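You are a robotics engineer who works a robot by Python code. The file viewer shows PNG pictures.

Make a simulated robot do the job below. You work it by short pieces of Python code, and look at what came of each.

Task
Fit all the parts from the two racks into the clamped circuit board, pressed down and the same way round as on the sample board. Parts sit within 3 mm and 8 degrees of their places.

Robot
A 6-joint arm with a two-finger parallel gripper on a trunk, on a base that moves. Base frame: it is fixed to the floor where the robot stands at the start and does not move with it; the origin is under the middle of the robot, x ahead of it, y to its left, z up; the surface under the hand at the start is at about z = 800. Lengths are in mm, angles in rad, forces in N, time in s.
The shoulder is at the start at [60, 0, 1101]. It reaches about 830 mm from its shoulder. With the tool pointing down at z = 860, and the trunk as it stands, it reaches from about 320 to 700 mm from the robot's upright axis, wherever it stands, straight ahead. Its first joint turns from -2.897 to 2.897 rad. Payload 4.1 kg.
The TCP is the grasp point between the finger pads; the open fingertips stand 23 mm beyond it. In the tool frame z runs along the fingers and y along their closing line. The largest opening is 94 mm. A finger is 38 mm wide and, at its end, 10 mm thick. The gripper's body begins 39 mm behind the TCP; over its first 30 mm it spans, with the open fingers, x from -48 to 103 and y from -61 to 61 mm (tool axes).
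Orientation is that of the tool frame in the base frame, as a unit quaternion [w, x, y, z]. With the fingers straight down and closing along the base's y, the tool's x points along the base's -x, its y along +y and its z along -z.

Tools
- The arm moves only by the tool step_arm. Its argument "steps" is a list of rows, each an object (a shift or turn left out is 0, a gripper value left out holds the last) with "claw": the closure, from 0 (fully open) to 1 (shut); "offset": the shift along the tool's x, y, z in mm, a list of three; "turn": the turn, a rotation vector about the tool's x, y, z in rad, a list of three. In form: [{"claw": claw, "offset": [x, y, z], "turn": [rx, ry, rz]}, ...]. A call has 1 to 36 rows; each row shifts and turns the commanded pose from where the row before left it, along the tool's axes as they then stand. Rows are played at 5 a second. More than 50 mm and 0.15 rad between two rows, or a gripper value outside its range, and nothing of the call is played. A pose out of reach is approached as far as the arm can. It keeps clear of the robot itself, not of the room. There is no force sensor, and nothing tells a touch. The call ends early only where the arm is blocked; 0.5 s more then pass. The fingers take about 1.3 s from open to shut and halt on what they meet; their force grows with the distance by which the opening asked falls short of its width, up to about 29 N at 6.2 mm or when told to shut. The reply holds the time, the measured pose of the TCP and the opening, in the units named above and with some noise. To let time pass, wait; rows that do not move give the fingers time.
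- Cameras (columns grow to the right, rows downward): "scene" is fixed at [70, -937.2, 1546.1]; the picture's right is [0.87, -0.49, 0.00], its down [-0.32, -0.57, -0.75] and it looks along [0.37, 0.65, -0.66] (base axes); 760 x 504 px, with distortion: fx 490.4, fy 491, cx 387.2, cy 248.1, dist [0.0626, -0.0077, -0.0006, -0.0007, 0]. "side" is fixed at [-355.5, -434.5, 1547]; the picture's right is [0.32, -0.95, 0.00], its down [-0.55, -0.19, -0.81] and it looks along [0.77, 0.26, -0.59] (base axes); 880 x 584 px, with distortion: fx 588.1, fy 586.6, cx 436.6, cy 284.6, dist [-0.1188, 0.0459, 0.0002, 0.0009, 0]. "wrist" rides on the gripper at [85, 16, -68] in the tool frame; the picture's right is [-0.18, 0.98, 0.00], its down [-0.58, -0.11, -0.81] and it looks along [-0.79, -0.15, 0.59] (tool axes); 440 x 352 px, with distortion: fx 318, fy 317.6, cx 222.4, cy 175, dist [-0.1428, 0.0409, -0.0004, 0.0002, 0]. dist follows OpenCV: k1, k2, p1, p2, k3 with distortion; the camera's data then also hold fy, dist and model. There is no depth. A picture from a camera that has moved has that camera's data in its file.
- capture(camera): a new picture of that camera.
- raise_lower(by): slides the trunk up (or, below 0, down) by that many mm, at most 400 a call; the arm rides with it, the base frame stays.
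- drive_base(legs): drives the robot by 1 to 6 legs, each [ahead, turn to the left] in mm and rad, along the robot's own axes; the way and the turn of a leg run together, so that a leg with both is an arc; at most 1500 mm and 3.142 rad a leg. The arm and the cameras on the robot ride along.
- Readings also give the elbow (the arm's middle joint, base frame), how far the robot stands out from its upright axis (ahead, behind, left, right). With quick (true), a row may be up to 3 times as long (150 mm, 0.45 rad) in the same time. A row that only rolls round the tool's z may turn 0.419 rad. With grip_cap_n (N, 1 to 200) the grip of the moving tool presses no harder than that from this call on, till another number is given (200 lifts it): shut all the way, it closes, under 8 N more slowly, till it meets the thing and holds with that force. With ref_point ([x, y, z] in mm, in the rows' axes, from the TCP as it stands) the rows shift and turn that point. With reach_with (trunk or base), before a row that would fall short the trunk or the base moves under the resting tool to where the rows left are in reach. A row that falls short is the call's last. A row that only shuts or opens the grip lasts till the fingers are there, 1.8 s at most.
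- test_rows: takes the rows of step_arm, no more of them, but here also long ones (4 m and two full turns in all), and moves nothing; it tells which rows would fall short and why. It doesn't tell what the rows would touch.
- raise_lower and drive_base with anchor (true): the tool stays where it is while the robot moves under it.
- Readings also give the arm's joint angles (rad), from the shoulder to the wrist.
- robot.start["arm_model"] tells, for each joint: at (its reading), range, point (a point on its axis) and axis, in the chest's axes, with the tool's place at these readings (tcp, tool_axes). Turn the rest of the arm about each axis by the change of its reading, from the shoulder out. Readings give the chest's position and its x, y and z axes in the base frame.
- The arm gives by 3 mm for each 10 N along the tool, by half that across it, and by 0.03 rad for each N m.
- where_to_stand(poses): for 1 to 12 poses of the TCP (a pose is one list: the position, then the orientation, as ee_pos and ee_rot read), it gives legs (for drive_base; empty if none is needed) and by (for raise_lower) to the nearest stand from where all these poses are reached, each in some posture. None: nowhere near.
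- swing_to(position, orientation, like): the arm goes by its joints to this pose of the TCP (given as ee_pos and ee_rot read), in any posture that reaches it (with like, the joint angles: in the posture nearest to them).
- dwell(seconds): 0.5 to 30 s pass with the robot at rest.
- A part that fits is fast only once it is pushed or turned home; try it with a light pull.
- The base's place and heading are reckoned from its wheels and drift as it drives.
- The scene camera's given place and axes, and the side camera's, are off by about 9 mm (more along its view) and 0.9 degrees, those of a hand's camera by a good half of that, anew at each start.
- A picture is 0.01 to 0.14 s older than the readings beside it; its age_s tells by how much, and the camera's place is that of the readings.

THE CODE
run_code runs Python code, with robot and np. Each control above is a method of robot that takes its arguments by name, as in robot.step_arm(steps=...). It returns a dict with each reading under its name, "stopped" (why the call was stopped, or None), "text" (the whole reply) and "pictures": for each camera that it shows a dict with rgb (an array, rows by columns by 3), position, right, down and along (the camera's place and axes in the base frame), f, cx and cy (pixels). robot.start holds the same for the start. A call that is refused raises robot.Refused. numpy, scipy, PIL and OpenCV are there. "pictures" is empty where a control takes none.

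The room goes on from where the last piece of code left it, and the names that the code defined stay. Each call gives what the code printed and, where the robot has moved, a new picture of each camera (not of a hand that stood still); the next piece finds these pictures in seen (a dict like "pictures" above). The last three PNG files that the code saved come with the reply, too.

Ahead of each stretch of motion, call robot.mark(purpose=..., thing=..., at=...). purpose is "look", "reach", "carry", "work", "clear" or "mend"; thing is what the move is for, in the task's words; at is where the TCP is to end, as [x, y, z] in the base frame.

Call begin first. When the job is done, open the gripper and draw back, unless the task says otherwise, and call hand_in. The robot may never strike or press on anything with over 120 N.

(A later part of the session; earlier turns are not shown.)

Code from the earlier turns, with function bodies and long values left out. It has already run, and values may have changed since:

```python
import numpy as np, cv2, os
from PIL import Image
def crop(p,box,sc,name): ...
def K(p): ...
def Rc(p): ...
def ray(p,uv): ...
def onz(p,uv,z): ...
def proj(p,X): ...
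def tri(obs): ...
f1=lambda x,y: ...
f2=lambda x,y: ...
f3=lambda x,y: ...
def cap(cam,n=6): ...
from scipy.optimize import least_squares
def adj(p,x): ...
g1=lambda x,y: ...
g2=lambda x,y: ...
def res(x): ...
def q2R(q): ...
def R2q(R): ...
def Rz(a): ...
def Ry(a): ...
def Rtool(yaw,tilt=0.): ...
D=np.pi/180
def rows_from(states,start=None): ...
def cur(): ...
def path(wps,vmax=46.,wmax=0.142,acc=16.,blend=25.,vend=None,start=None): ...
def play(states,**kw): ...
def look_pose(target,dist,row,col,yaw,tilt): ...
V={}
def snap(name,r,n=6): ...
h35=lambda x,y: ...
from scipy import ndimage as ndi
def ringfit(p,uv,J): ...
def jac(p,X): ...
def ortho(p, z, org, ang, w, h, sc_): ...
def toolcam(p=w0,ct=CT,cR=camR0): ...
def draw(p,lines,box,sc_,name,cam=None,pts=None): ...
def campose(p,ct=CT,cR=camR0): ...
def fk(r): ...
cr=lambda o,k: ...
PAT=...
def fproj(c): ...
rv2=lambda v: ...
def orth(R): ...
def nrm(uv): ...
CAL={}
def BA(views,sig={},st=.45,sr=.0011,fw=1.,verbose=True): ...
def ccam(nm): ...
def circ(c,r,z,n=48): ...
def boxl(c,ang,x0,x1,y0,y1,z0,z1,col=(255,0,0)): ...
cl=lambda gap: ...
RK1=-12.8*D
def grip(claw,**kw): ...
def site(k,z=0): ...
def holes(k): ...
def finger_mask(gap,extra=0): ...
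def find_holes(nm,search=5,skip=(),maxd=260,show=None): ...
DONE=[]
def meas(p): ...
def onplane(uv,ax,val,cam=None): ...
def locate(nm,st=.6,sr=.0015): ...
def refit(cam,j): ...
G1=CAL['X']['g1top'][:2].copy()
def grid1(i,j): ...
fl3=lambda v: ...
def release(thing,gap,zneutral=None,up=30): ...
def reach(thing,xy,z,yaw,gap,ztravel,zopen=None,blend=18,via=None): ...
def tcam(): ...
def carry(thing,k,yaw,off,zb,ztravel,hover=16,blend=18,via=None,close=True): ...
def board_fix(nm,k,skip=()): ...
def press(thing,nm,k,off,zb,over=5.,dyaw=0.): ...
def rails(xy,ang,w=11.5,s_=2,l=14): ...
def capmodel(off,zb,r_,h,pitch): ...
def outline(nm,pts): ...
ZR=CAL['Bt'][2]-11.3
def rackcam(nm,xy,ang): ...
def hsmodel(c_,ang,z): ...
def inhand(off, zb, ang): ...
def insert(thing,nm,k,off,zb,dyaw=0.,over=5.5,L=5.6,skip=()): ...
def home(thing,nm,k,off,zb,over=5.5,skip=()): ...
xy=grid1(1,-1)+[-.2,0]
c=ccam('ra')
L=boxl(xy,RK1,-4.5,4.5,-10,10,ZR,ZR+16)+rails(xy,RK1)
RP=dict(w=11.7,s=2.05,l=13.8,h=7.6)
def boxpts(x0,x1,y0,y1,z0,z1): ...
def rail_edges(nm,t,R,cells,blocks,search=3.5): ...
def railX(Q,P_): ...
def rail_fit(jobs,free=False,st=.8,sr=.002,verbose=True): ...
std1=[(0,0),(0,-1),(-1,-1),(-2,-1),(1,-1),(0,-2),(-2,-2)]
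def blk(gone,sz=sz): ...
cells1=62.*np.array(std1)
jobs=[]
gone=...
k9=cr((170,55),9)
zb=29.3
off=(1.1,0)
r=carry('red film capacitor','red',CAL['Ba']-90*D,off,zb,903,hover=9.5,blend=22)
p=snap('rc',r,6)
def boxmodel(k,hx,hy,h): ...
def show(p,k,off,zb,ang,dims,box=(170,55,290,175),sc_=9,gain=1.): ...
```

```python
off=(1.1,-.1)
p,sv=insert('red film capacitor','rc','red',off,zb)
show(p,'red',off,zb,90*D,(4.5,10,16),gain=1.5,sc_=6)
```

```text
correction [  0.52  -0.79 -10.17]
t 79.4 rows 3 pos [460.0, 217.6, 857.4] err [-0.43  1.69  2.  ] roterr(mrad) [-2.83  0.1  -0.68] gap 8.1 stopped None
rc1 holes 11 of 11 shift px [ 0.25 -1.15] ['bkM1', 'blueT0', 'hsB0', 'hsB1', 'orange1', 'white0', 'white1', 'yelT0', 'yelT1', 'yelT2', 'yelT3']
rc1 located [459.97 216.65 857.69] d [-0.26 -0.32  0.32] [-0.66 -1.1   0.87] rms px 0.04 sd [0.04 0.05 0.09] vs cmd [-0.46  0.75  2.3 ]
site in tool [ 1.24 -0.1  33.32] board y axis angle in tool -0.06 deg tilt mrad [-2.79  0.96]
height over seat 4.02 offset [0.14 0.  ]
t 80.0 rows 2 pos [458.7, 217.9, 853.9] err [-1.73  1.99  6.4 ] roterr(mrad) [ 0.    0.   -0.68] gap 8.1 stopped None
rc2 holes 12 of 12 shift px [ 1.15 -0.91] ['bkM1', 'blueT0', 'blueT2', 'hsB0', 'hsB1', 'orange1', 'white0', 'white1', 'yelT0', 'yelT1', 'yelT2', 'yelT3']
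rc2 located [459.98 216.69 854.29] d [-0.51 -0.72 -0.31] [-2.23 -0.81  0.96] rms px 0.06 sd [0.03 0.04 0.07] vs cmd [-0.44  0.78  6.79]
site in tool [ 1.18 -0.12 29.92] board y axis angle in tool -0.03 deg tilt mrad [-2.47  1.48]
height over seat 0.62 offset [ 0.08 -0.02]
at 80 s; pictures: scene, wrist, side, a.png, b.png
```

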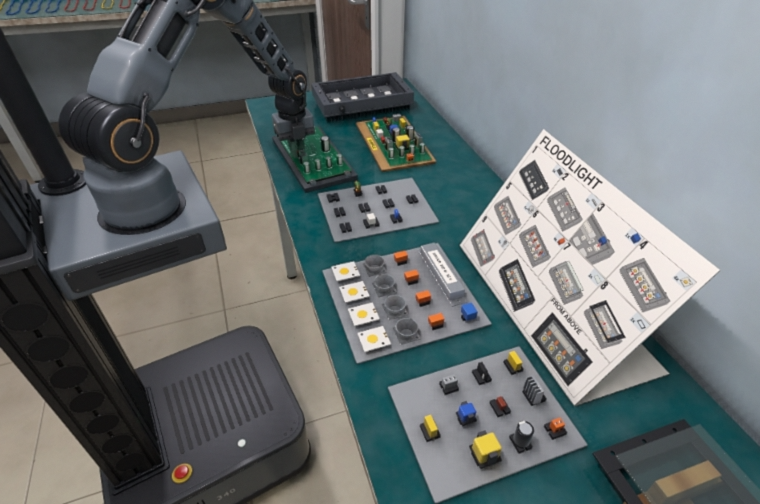

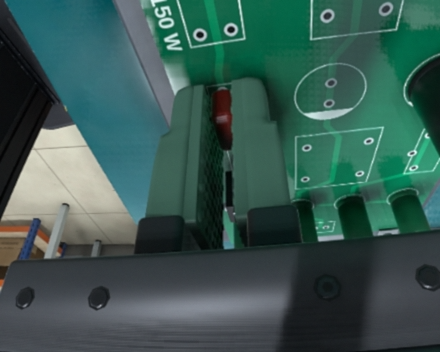

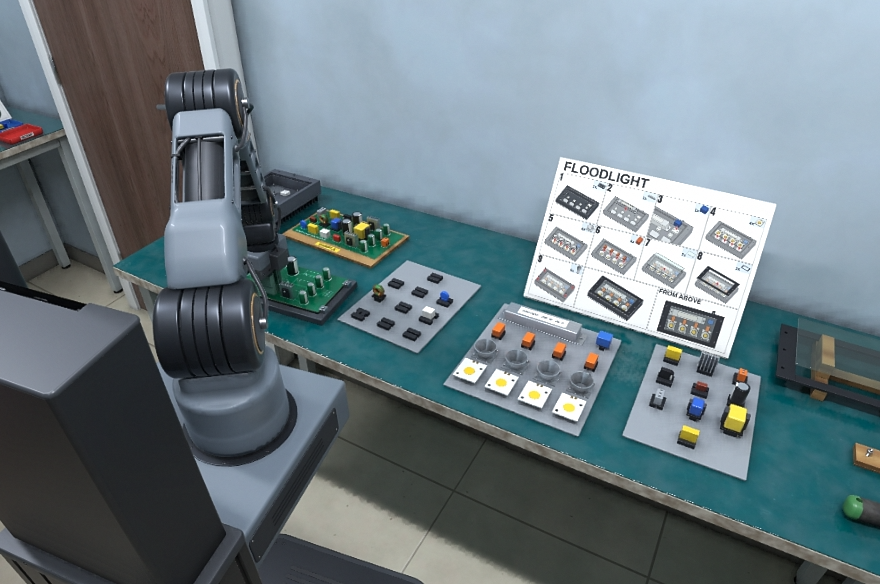

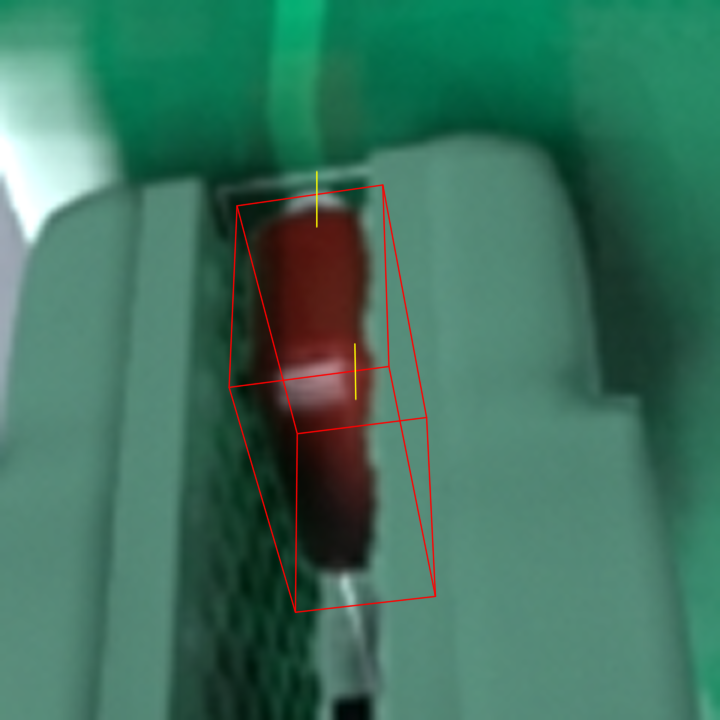

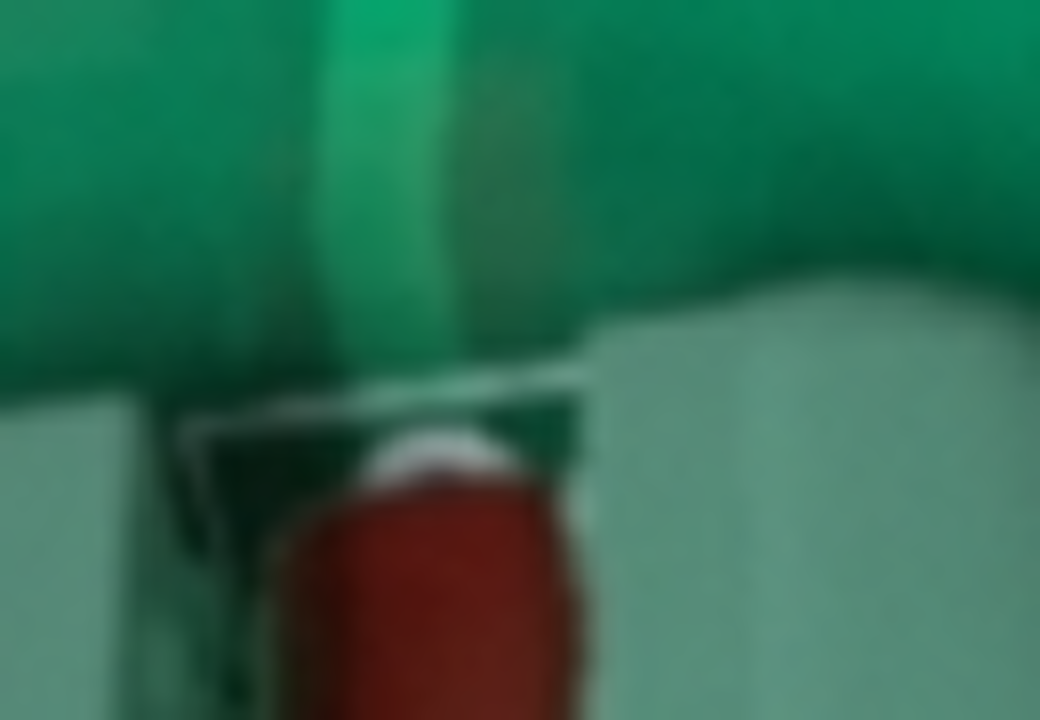

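```python
b=cur();b[2]-=2.5
r=play([b]);p=snap('rc3',r,3);sv=board_fix('rc3','red',skip=['red'])
Image.fromarray(np.hstack([draw(V[n],[],(205,70,250,160),10,None) for n in('ra','rc','rc2','rc3')])).save('a.png')
wx=grid1(-1,-2)
draw(ccam('g3a'),boxl(wx,RK1,-8,8,-10.5,10.5,ZR,ZR+16),(200,150,285,235),10,'b.png')
im=np.hstack([cv2.resize(V['C']['rgb'][215:245,184:214],None,fx=16,fy=16,interpolation=cv2.INTER_CUBIC),cv2.resize(V['g4c']['rgb'][215:245,0:30],None,fx=16,fy=16,interpolation=cv2.INTER_CUBIC),cv2.resize(V['g3c']['rgb'][208:238,2:32],None,fx=16,fy=16,interpolation=cv2.INTER_CUBIC)])
Image.fromarray(im).save('c.png')
```

```text
t 80.5 rows 1 pos [458.8, 217.9, 853.9] err [-1.63  1.99  8.9 ] roterr(mrad) [ 0.1   2.83 -0.68] gap 8.1 stopped None
rc3 holes 11 of 11 shift px [ 0.22 -1.18] ['bkM1', 'blueT0', 'blueT2', 'hsB0', 'hsB1', 'white0', 'white1', 'yelT0', 'yelT1', 'yelT2', 'yelT3']
rc3 located [460.04 216.69 854.33] d [-0.19 -0.61 -0.01] [-1.81 -1.61  1.  ] rms px 0.05 sd [0.04 0.04 0.07] vs cmd [-0.38  0.78  9.34]
site in tool [ 1.16 -0.13 29.96] board y axis angle in tool -0.03 deg tilt mrad [-2.07 -0.08]
at 81 s; pictures: scene, wrist, side, a.png, b.png, c.png
```

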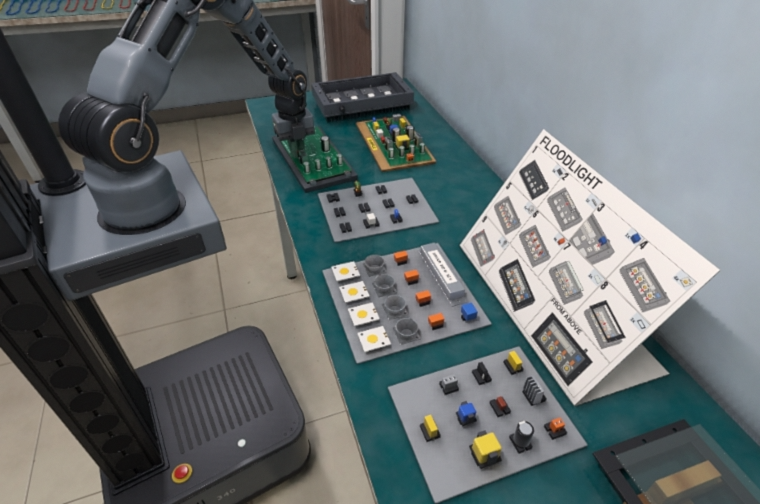

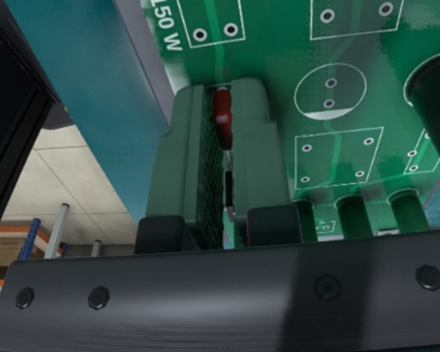

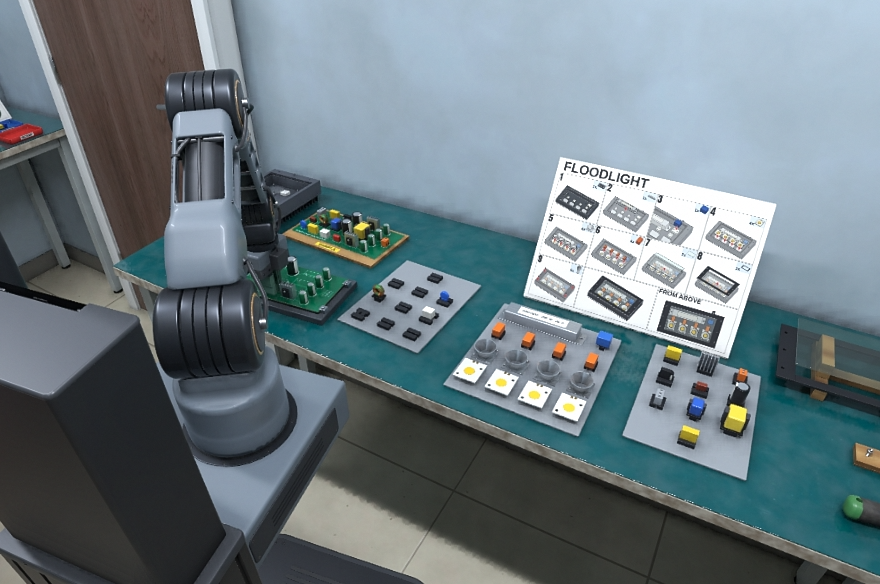

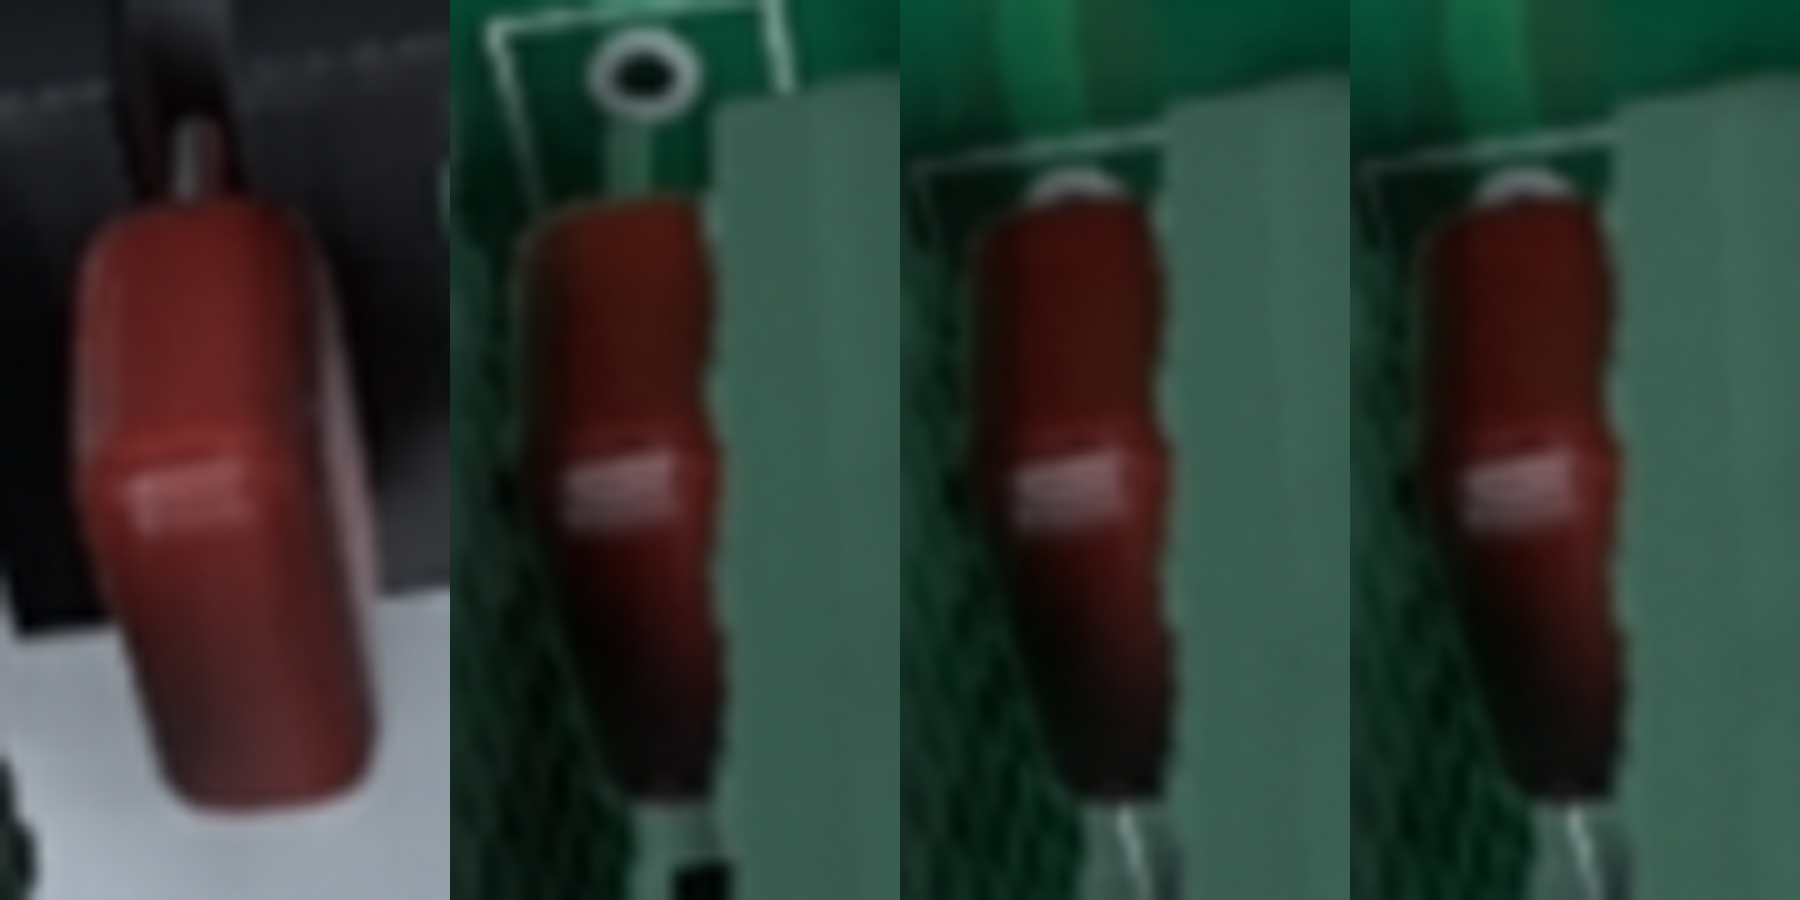

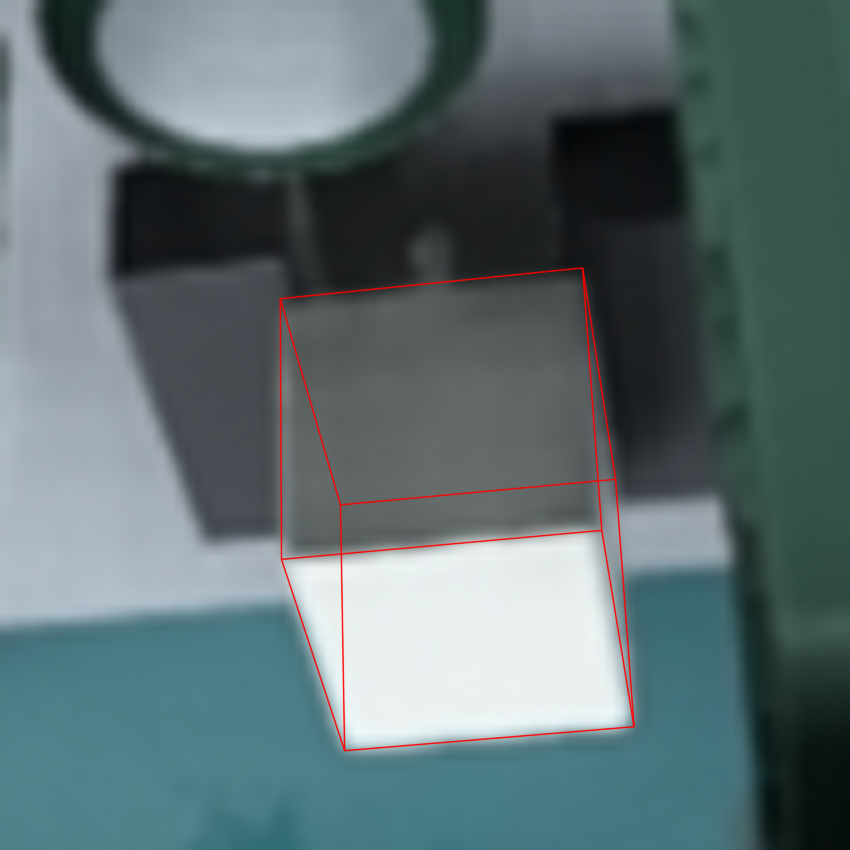

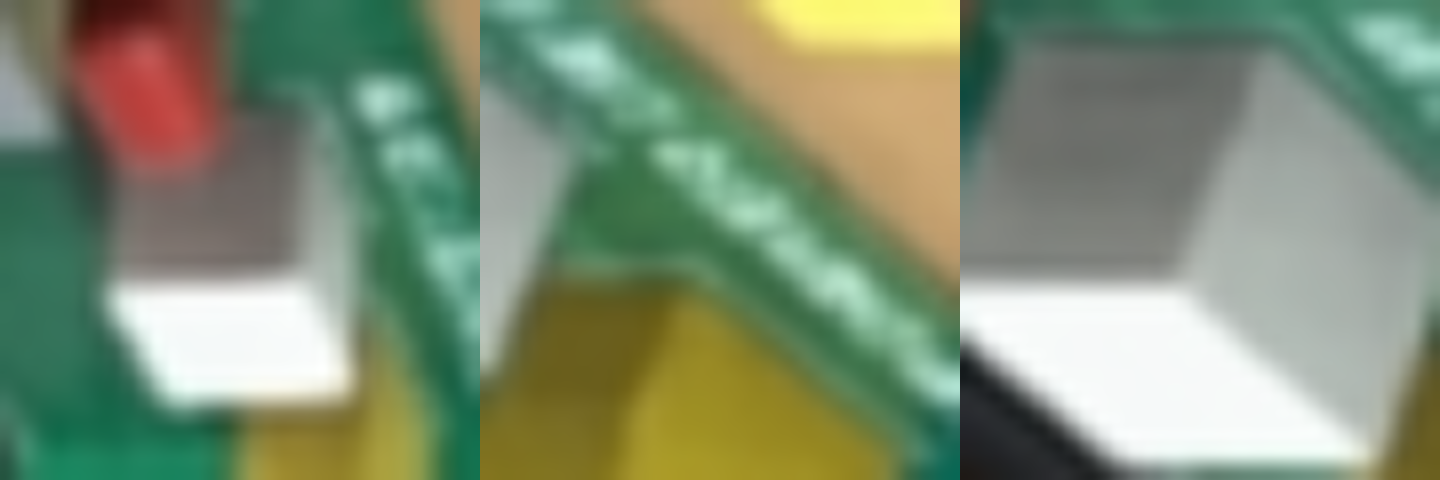

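```python
r=release('red film capacitor',16,CAL['neutral']+.6);DONE.append('red')
xy=grid1(-1,-2);print(xy)
r=reach('white relay',xy+[.2,-.8],842.5,RK1-90*D,28,893,blend=22)
p=snap('wa',r,6);gone=[(0,0),(-1,-1),(0,-1),(-2,-1),(-2,0),(-2,-2),(1,-1)]
(t,R),=rail_fit([('wa',G1,RK1,cells1,blk(gone)+[boxpts(-62-19,-62+19,-124-15,-124+15,-8,0)])])
cellt=R.T@(np.array([-62,-124,0])-t)
show(p,'white',cellt[:2],cellt[2],90*D,(8,10.5,16),gain=1.2)
```

```text
t 81.4 rows 2 pos [461.0, 217.0, 854.6] err [0.57 1.09 1.  ] roterr(mrad) [ 0.1   2.83 -0.68] gap 15.8 stopped None
[ 505.07 -120.03]
t 84.6 rows 14 pos [504.1, -119.7, 842.8] err [-1.17  1.13  0.3 ] roterr(mrad) [-2.81  0.32 -0.41] gap 28.1 stopped None
wa n 109 d [ 0.45 -0.37 -0.27] [-0.05 -0.38  0.82] sd [0.11 0.08 0.06] cell in tool [ 0.94  0.78 29.83]
at 85 s; pictures: scene, wrist, side, a.png, b.png
```

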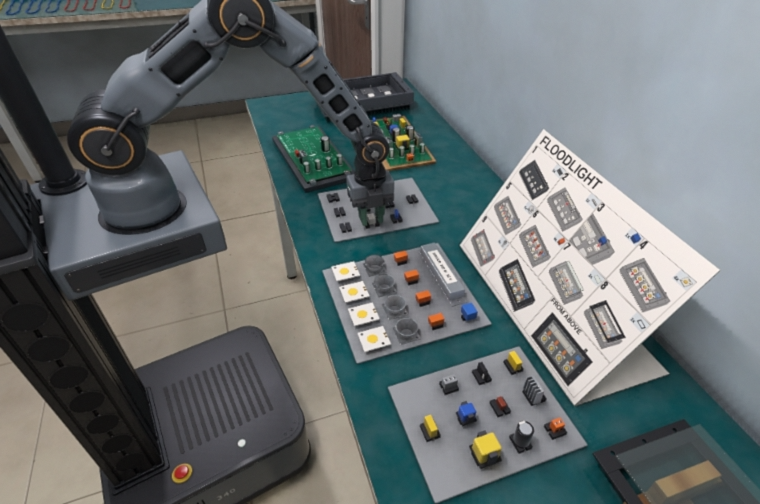

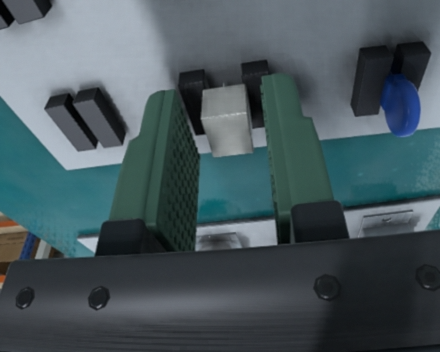

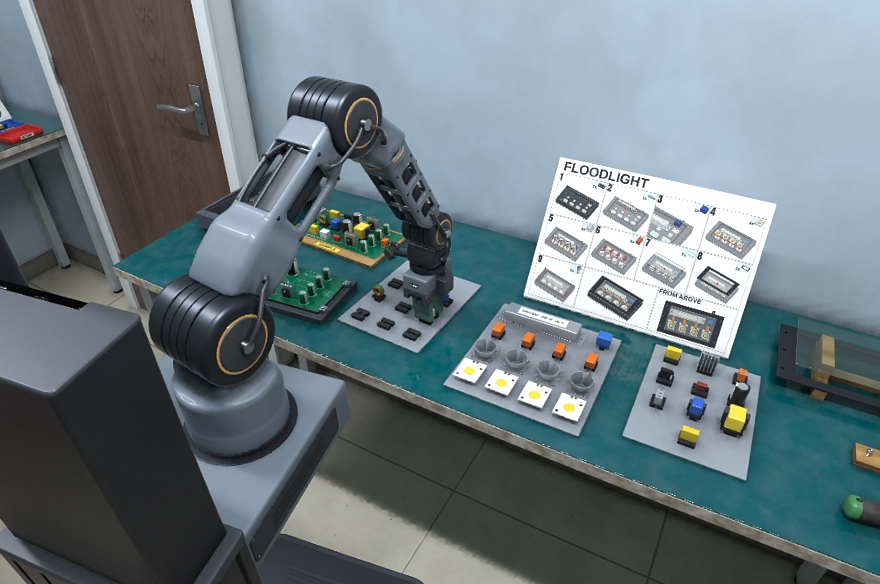

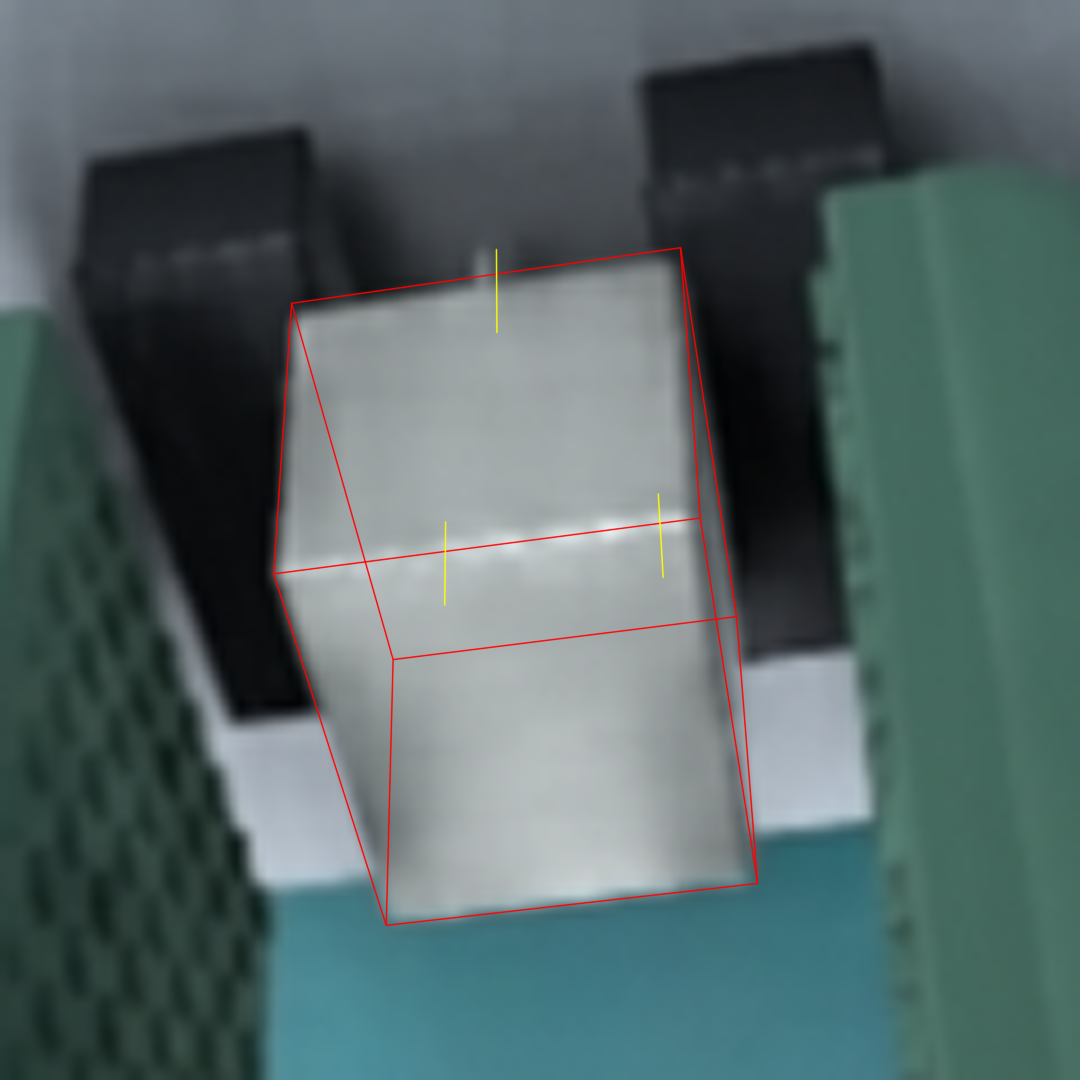

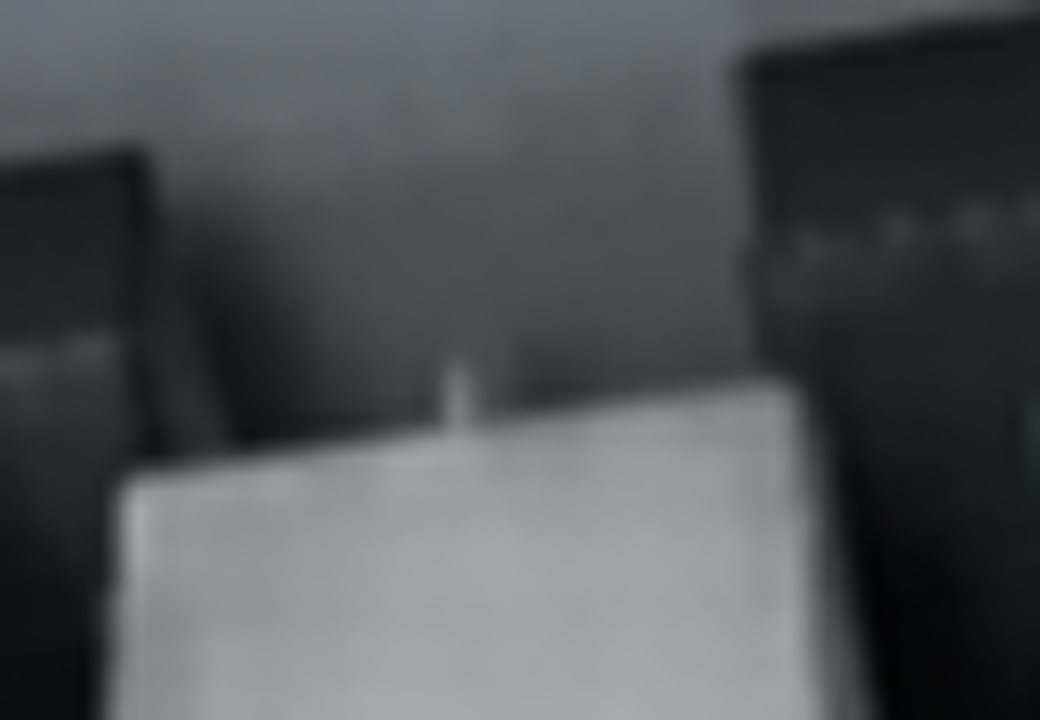

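```python
off=(.8,-.1);zb=29.8
r=carry('white relay','white',CAL['Ba']-90*D,off,zb,903,hover=9.5,blend=22)
p=snap('wc',r,6);sv=board_fix('wc','white')
show(p,'white',off,zb,90*D,(8,10.5,16),gain=1.3)
```

```text
t 85.4 rows 1 pos [504.0, -119.8, 842.3] err [-1.27  1.03 -0.2 ] roterr(mrad) [-2.81  0.32 -0.41] gap 14.8 stopped None
t 88.6 rows 14 pos [463.3, 257.8, 863.0] err [-1.48  2.06 -0.66] roterr(mrad) [-4.19  1.56 -2.04] gap 14.8 stopped None
wc holes 12 of 12 shift px [-0.8   0.35] ['bkM1', 'blueT0', 'blueT1', 'blueT2', 'blueT3', 'hsB0', 'hsB1', 'tor0', 'tor2', 'white2', 'yN0', 'yelT3']
wc located [463.82 256.62 862.64] d [ 0.43 -0.38 -0.59] [-0.86 -0.69  0.9 ] rms px 0.04 sd [0.05 0.05 0.08] vs cmd [-0.97  0.88 -1.01]
site in tool [ 0.14  0.98 38.29] board y axis angle in tool -0.04 deg tilt mrad [-3.64 -1.37]
at 89 s; pictures: scene, wrist, side, a.png, b.png
```

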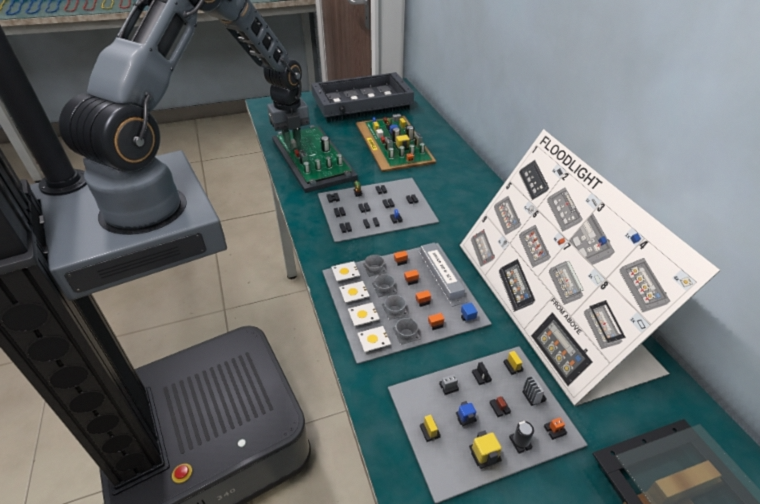

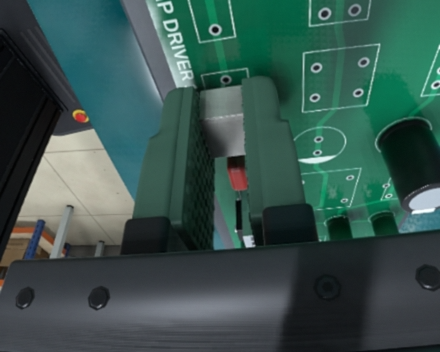

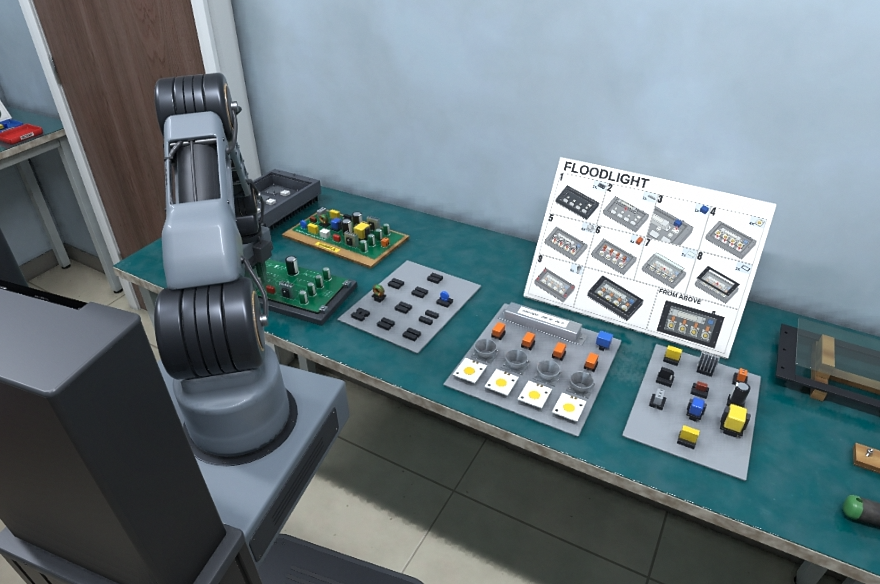

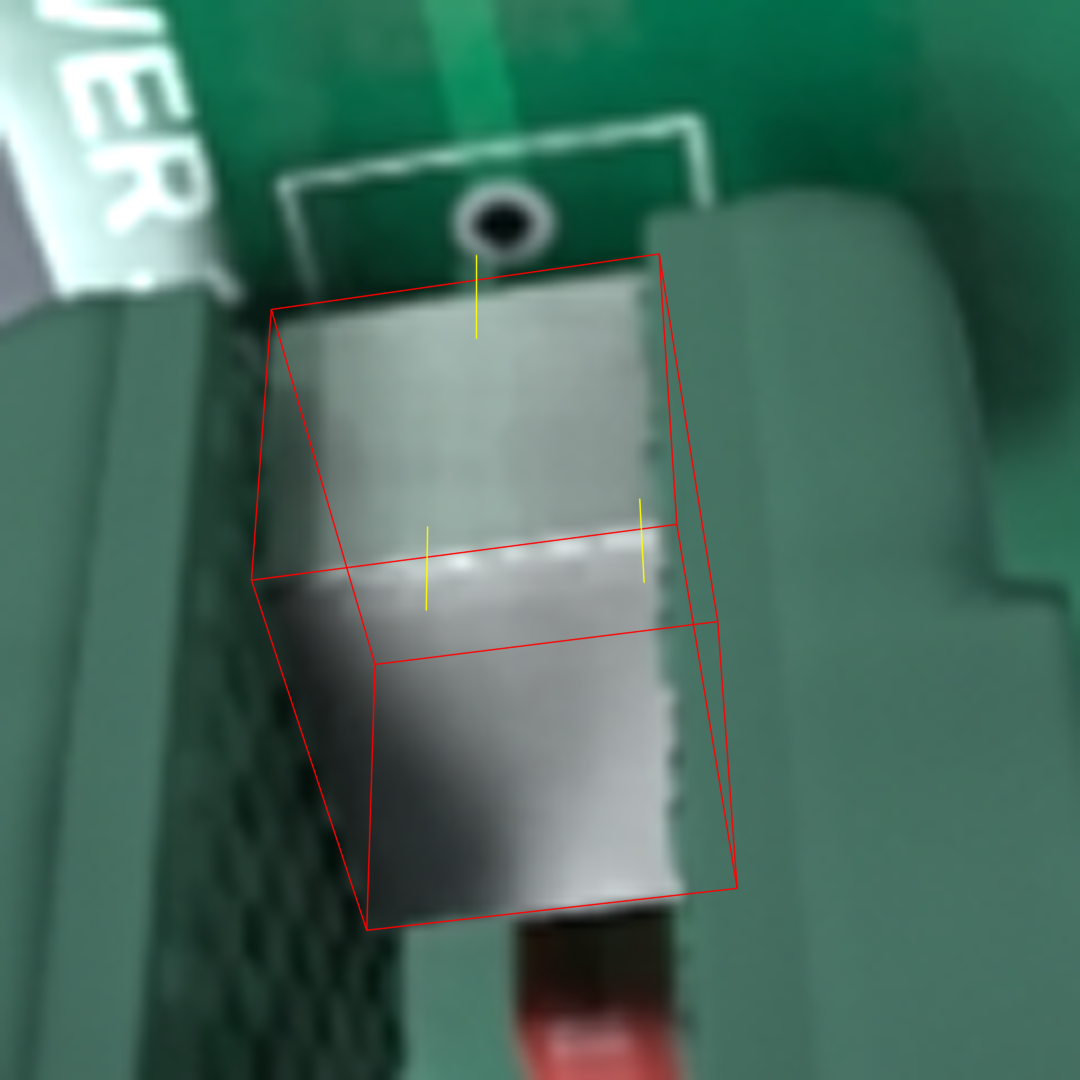

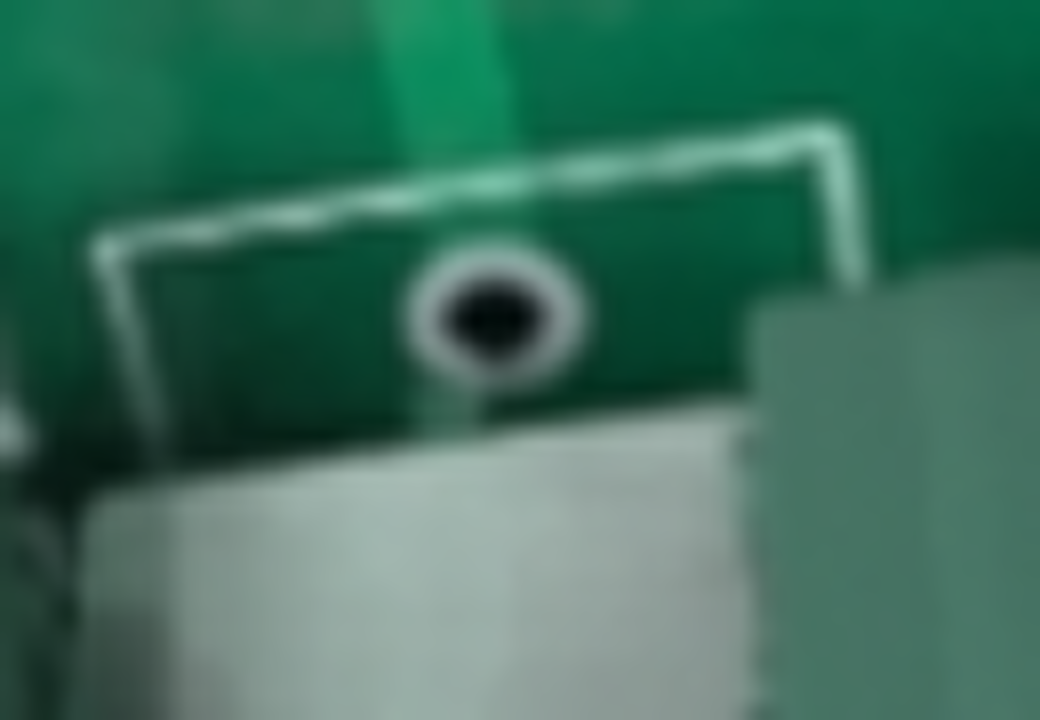

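```python
off=(.7,-.1);zb=29.6
p,sv=insert('white relay','wc','white',off,zb)
show(p,'white',off,zb,90*D,(8,10.5,16),gain=1.3,sc_=6)
tx=grid1(-1,0)
L=boxl(tx,RK1,-9,9,-13,13,ZR,ZR+4)+[(circ((0,0),13,0)[:,[2,0,1]]@Rz(RK1).T+np.r_[tx,ZR+18],(255,255,0))]
ims=[draw(ccam('g1a'),L,(345,45,440,165),5,None),draw(ccam('hAa'),L,(200,140,295,260),5,None),draw(ccam('g4a'),L,(315,130,410,250),5,None)]
Image.fromarray(np.hstack(ims)).save('c.png')
```

```text
correction [ 1.03 -0.67 -8.68]
t 89.6 rows 3 pos [465.5, 256.0, 857.3] err [-0.31  0.92 -0.07] roterr(mrad) [-2.63  5.76 -0.68] gap 14.8 stopped None
wc1 holes 11 of 11 shift px [ 0.22 -1.98] ['bkM1', 'blueT0', 'blueT1', 'blueT2', 'blueT3', 'hsB0', 'hsB1', 'tor0', 'tor2', 'yN0', 'yelT3']
wc1 located [464.95 255.58 858.29] d [-0.23 -0.52  0.49] [-1.16 -0.61  0.46] rms px 0.05 sd [0.04 0.05 0.09] vs cmd [-0.86  0.5   0.92]
site in tool [ 1.13 -0.11 33.93] board y axis angle in tool -0.04 deg tilt mrad [-5.02 -4.63]
height over seat 4.33 offset [ 0.43 -0.01]
t 90.2 rows 2 pos [465.2, 256.1, 853.9] err [-0.61  1.02  4.43] roterr(mrad) [-2.63  5.76 -0.68] gap 14.8 stopped None
wc2 holes 11 of 11 shift px [ 0.41 -0.52] ['bkM1', 'blueT0', 'blueT1', 'blueT2', 'blueT3', 'hsB0', 'hsB1', 'tor0', 'tor2', 'yN0', 'yelT3']
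wc2 located [464.95 255.56 853.29] d [-0.12 -0.47 -0.33] [-1.65 -0.52  0.17] rms px 0.04 sd [0.04 0.05 0.08] vs cmd [-0.86  0.48  3.82]
site in tool [ 1.12 -0.13 28.93] board y axis angle in tool -0.03 deg tilt mrad [-4.81 -4.85]
height over seat -0.67 offset [ 0.42 -0.03]
at 90 s; pictures: scene, wrist, side, a.png, b.png, c.png
```

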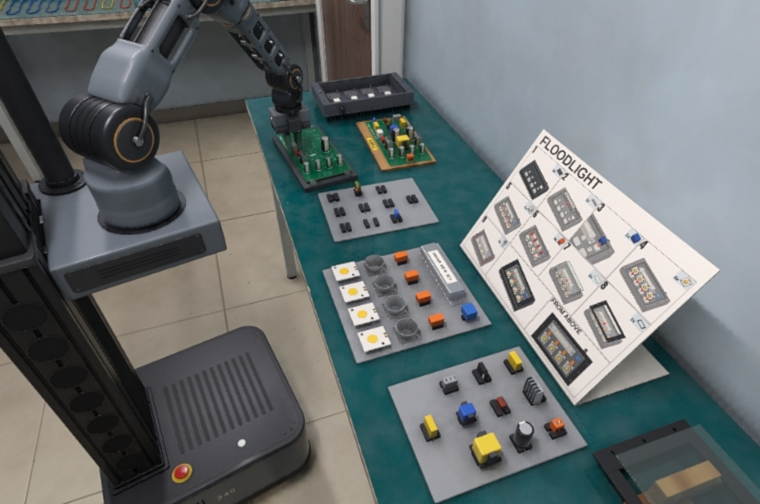

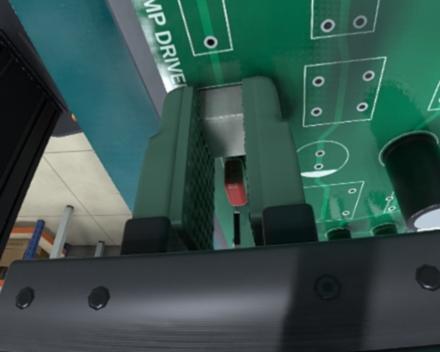

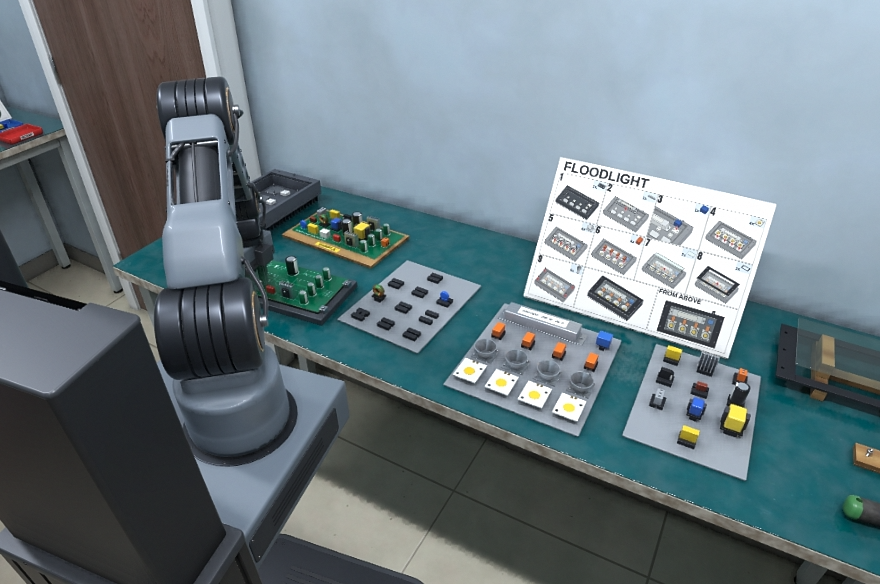

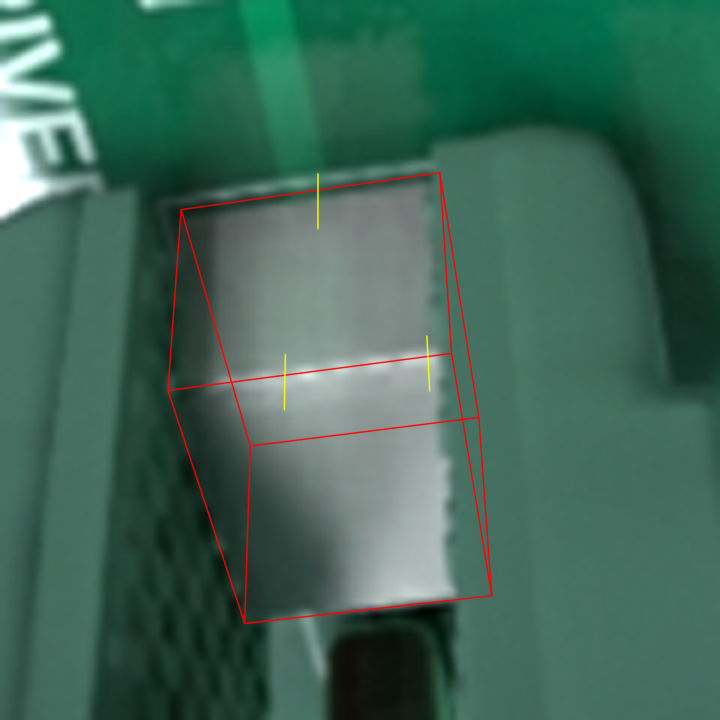

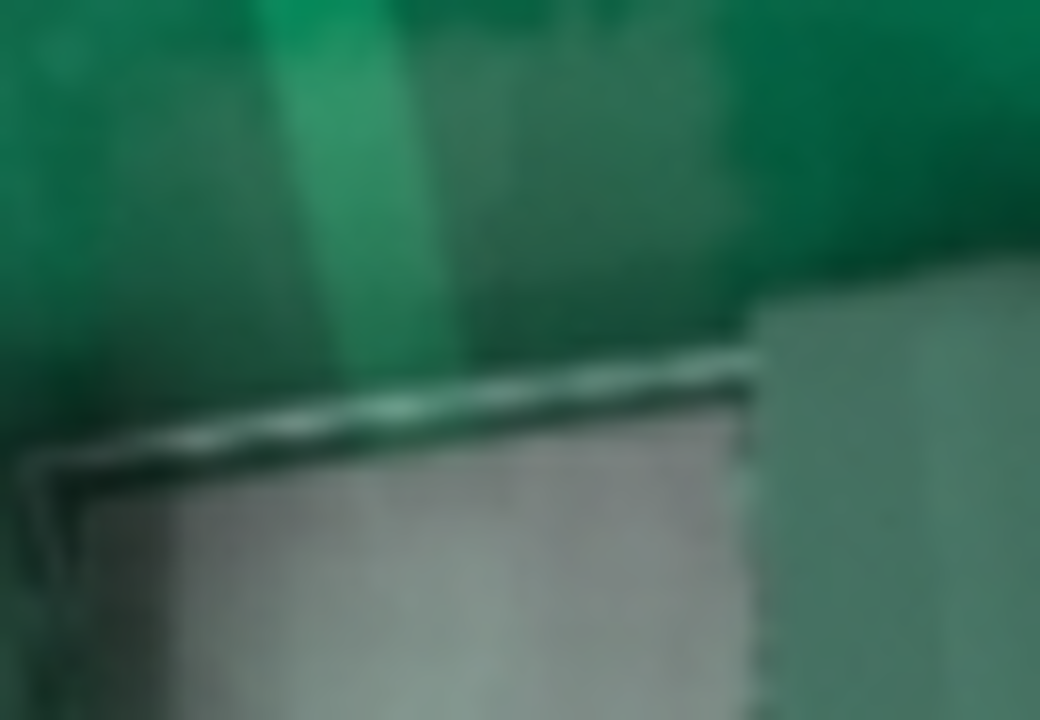

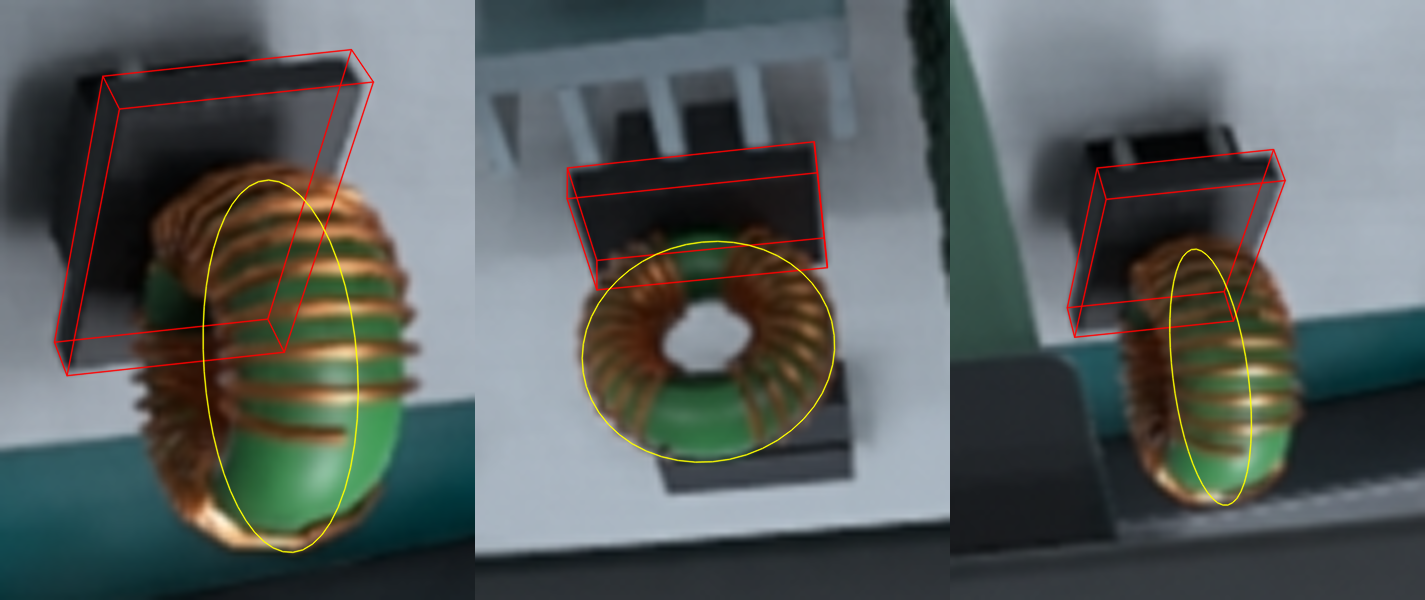

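```python
r=release('white relay',22,CAL['neutral']-.7);DONE.append('white')
xy=grid1(-1,0);print(xy)
r=reach('ring choke',xy+[.3,-.4],845.5,RK1-90*D,25,893,blend=22)
p=snap('ta',r,6);gone+=[(-1,-2)]
(t,R),=rail_fit([('ta',G1,RK1,cells1,blk(gone)+[boxpts(-62-19,-62+19,-124-15,-124+15,-8,0)])])
cellt=R.T@(np.array([-62,0,0])-t)
show(p,'tor',cellt[:2],cellt[2],90*D,(8.5,12.5,4),gain=1.6,box=(170,55,290,185),sc_=8)
```

```text
t 91.0 rows 2 pos [467.0, 256.6, 854.7] err [1.19 1.52 0.43] roterr(mrad) [ 2.93  2.73 -0.68] gap 22.2 stopped None
[532.54   0.88]
t 93.9 rows 12 pos [531.4, 1.4, 846.7] err [-1.44  0.92  1.2 ] roterr(mrad) [-1.56 -1.25 -1.97] gap 25.1 stopped None
ta n 135 d [ 0.15 -0.5  -0.55] [-0.58  0.17  1.56] sd [0.11 0.11 0.19] cell in tool [ 0.3   0.91 32.62]
at 94 s; pictures: scene, wrist, side, a.png, b.png
```

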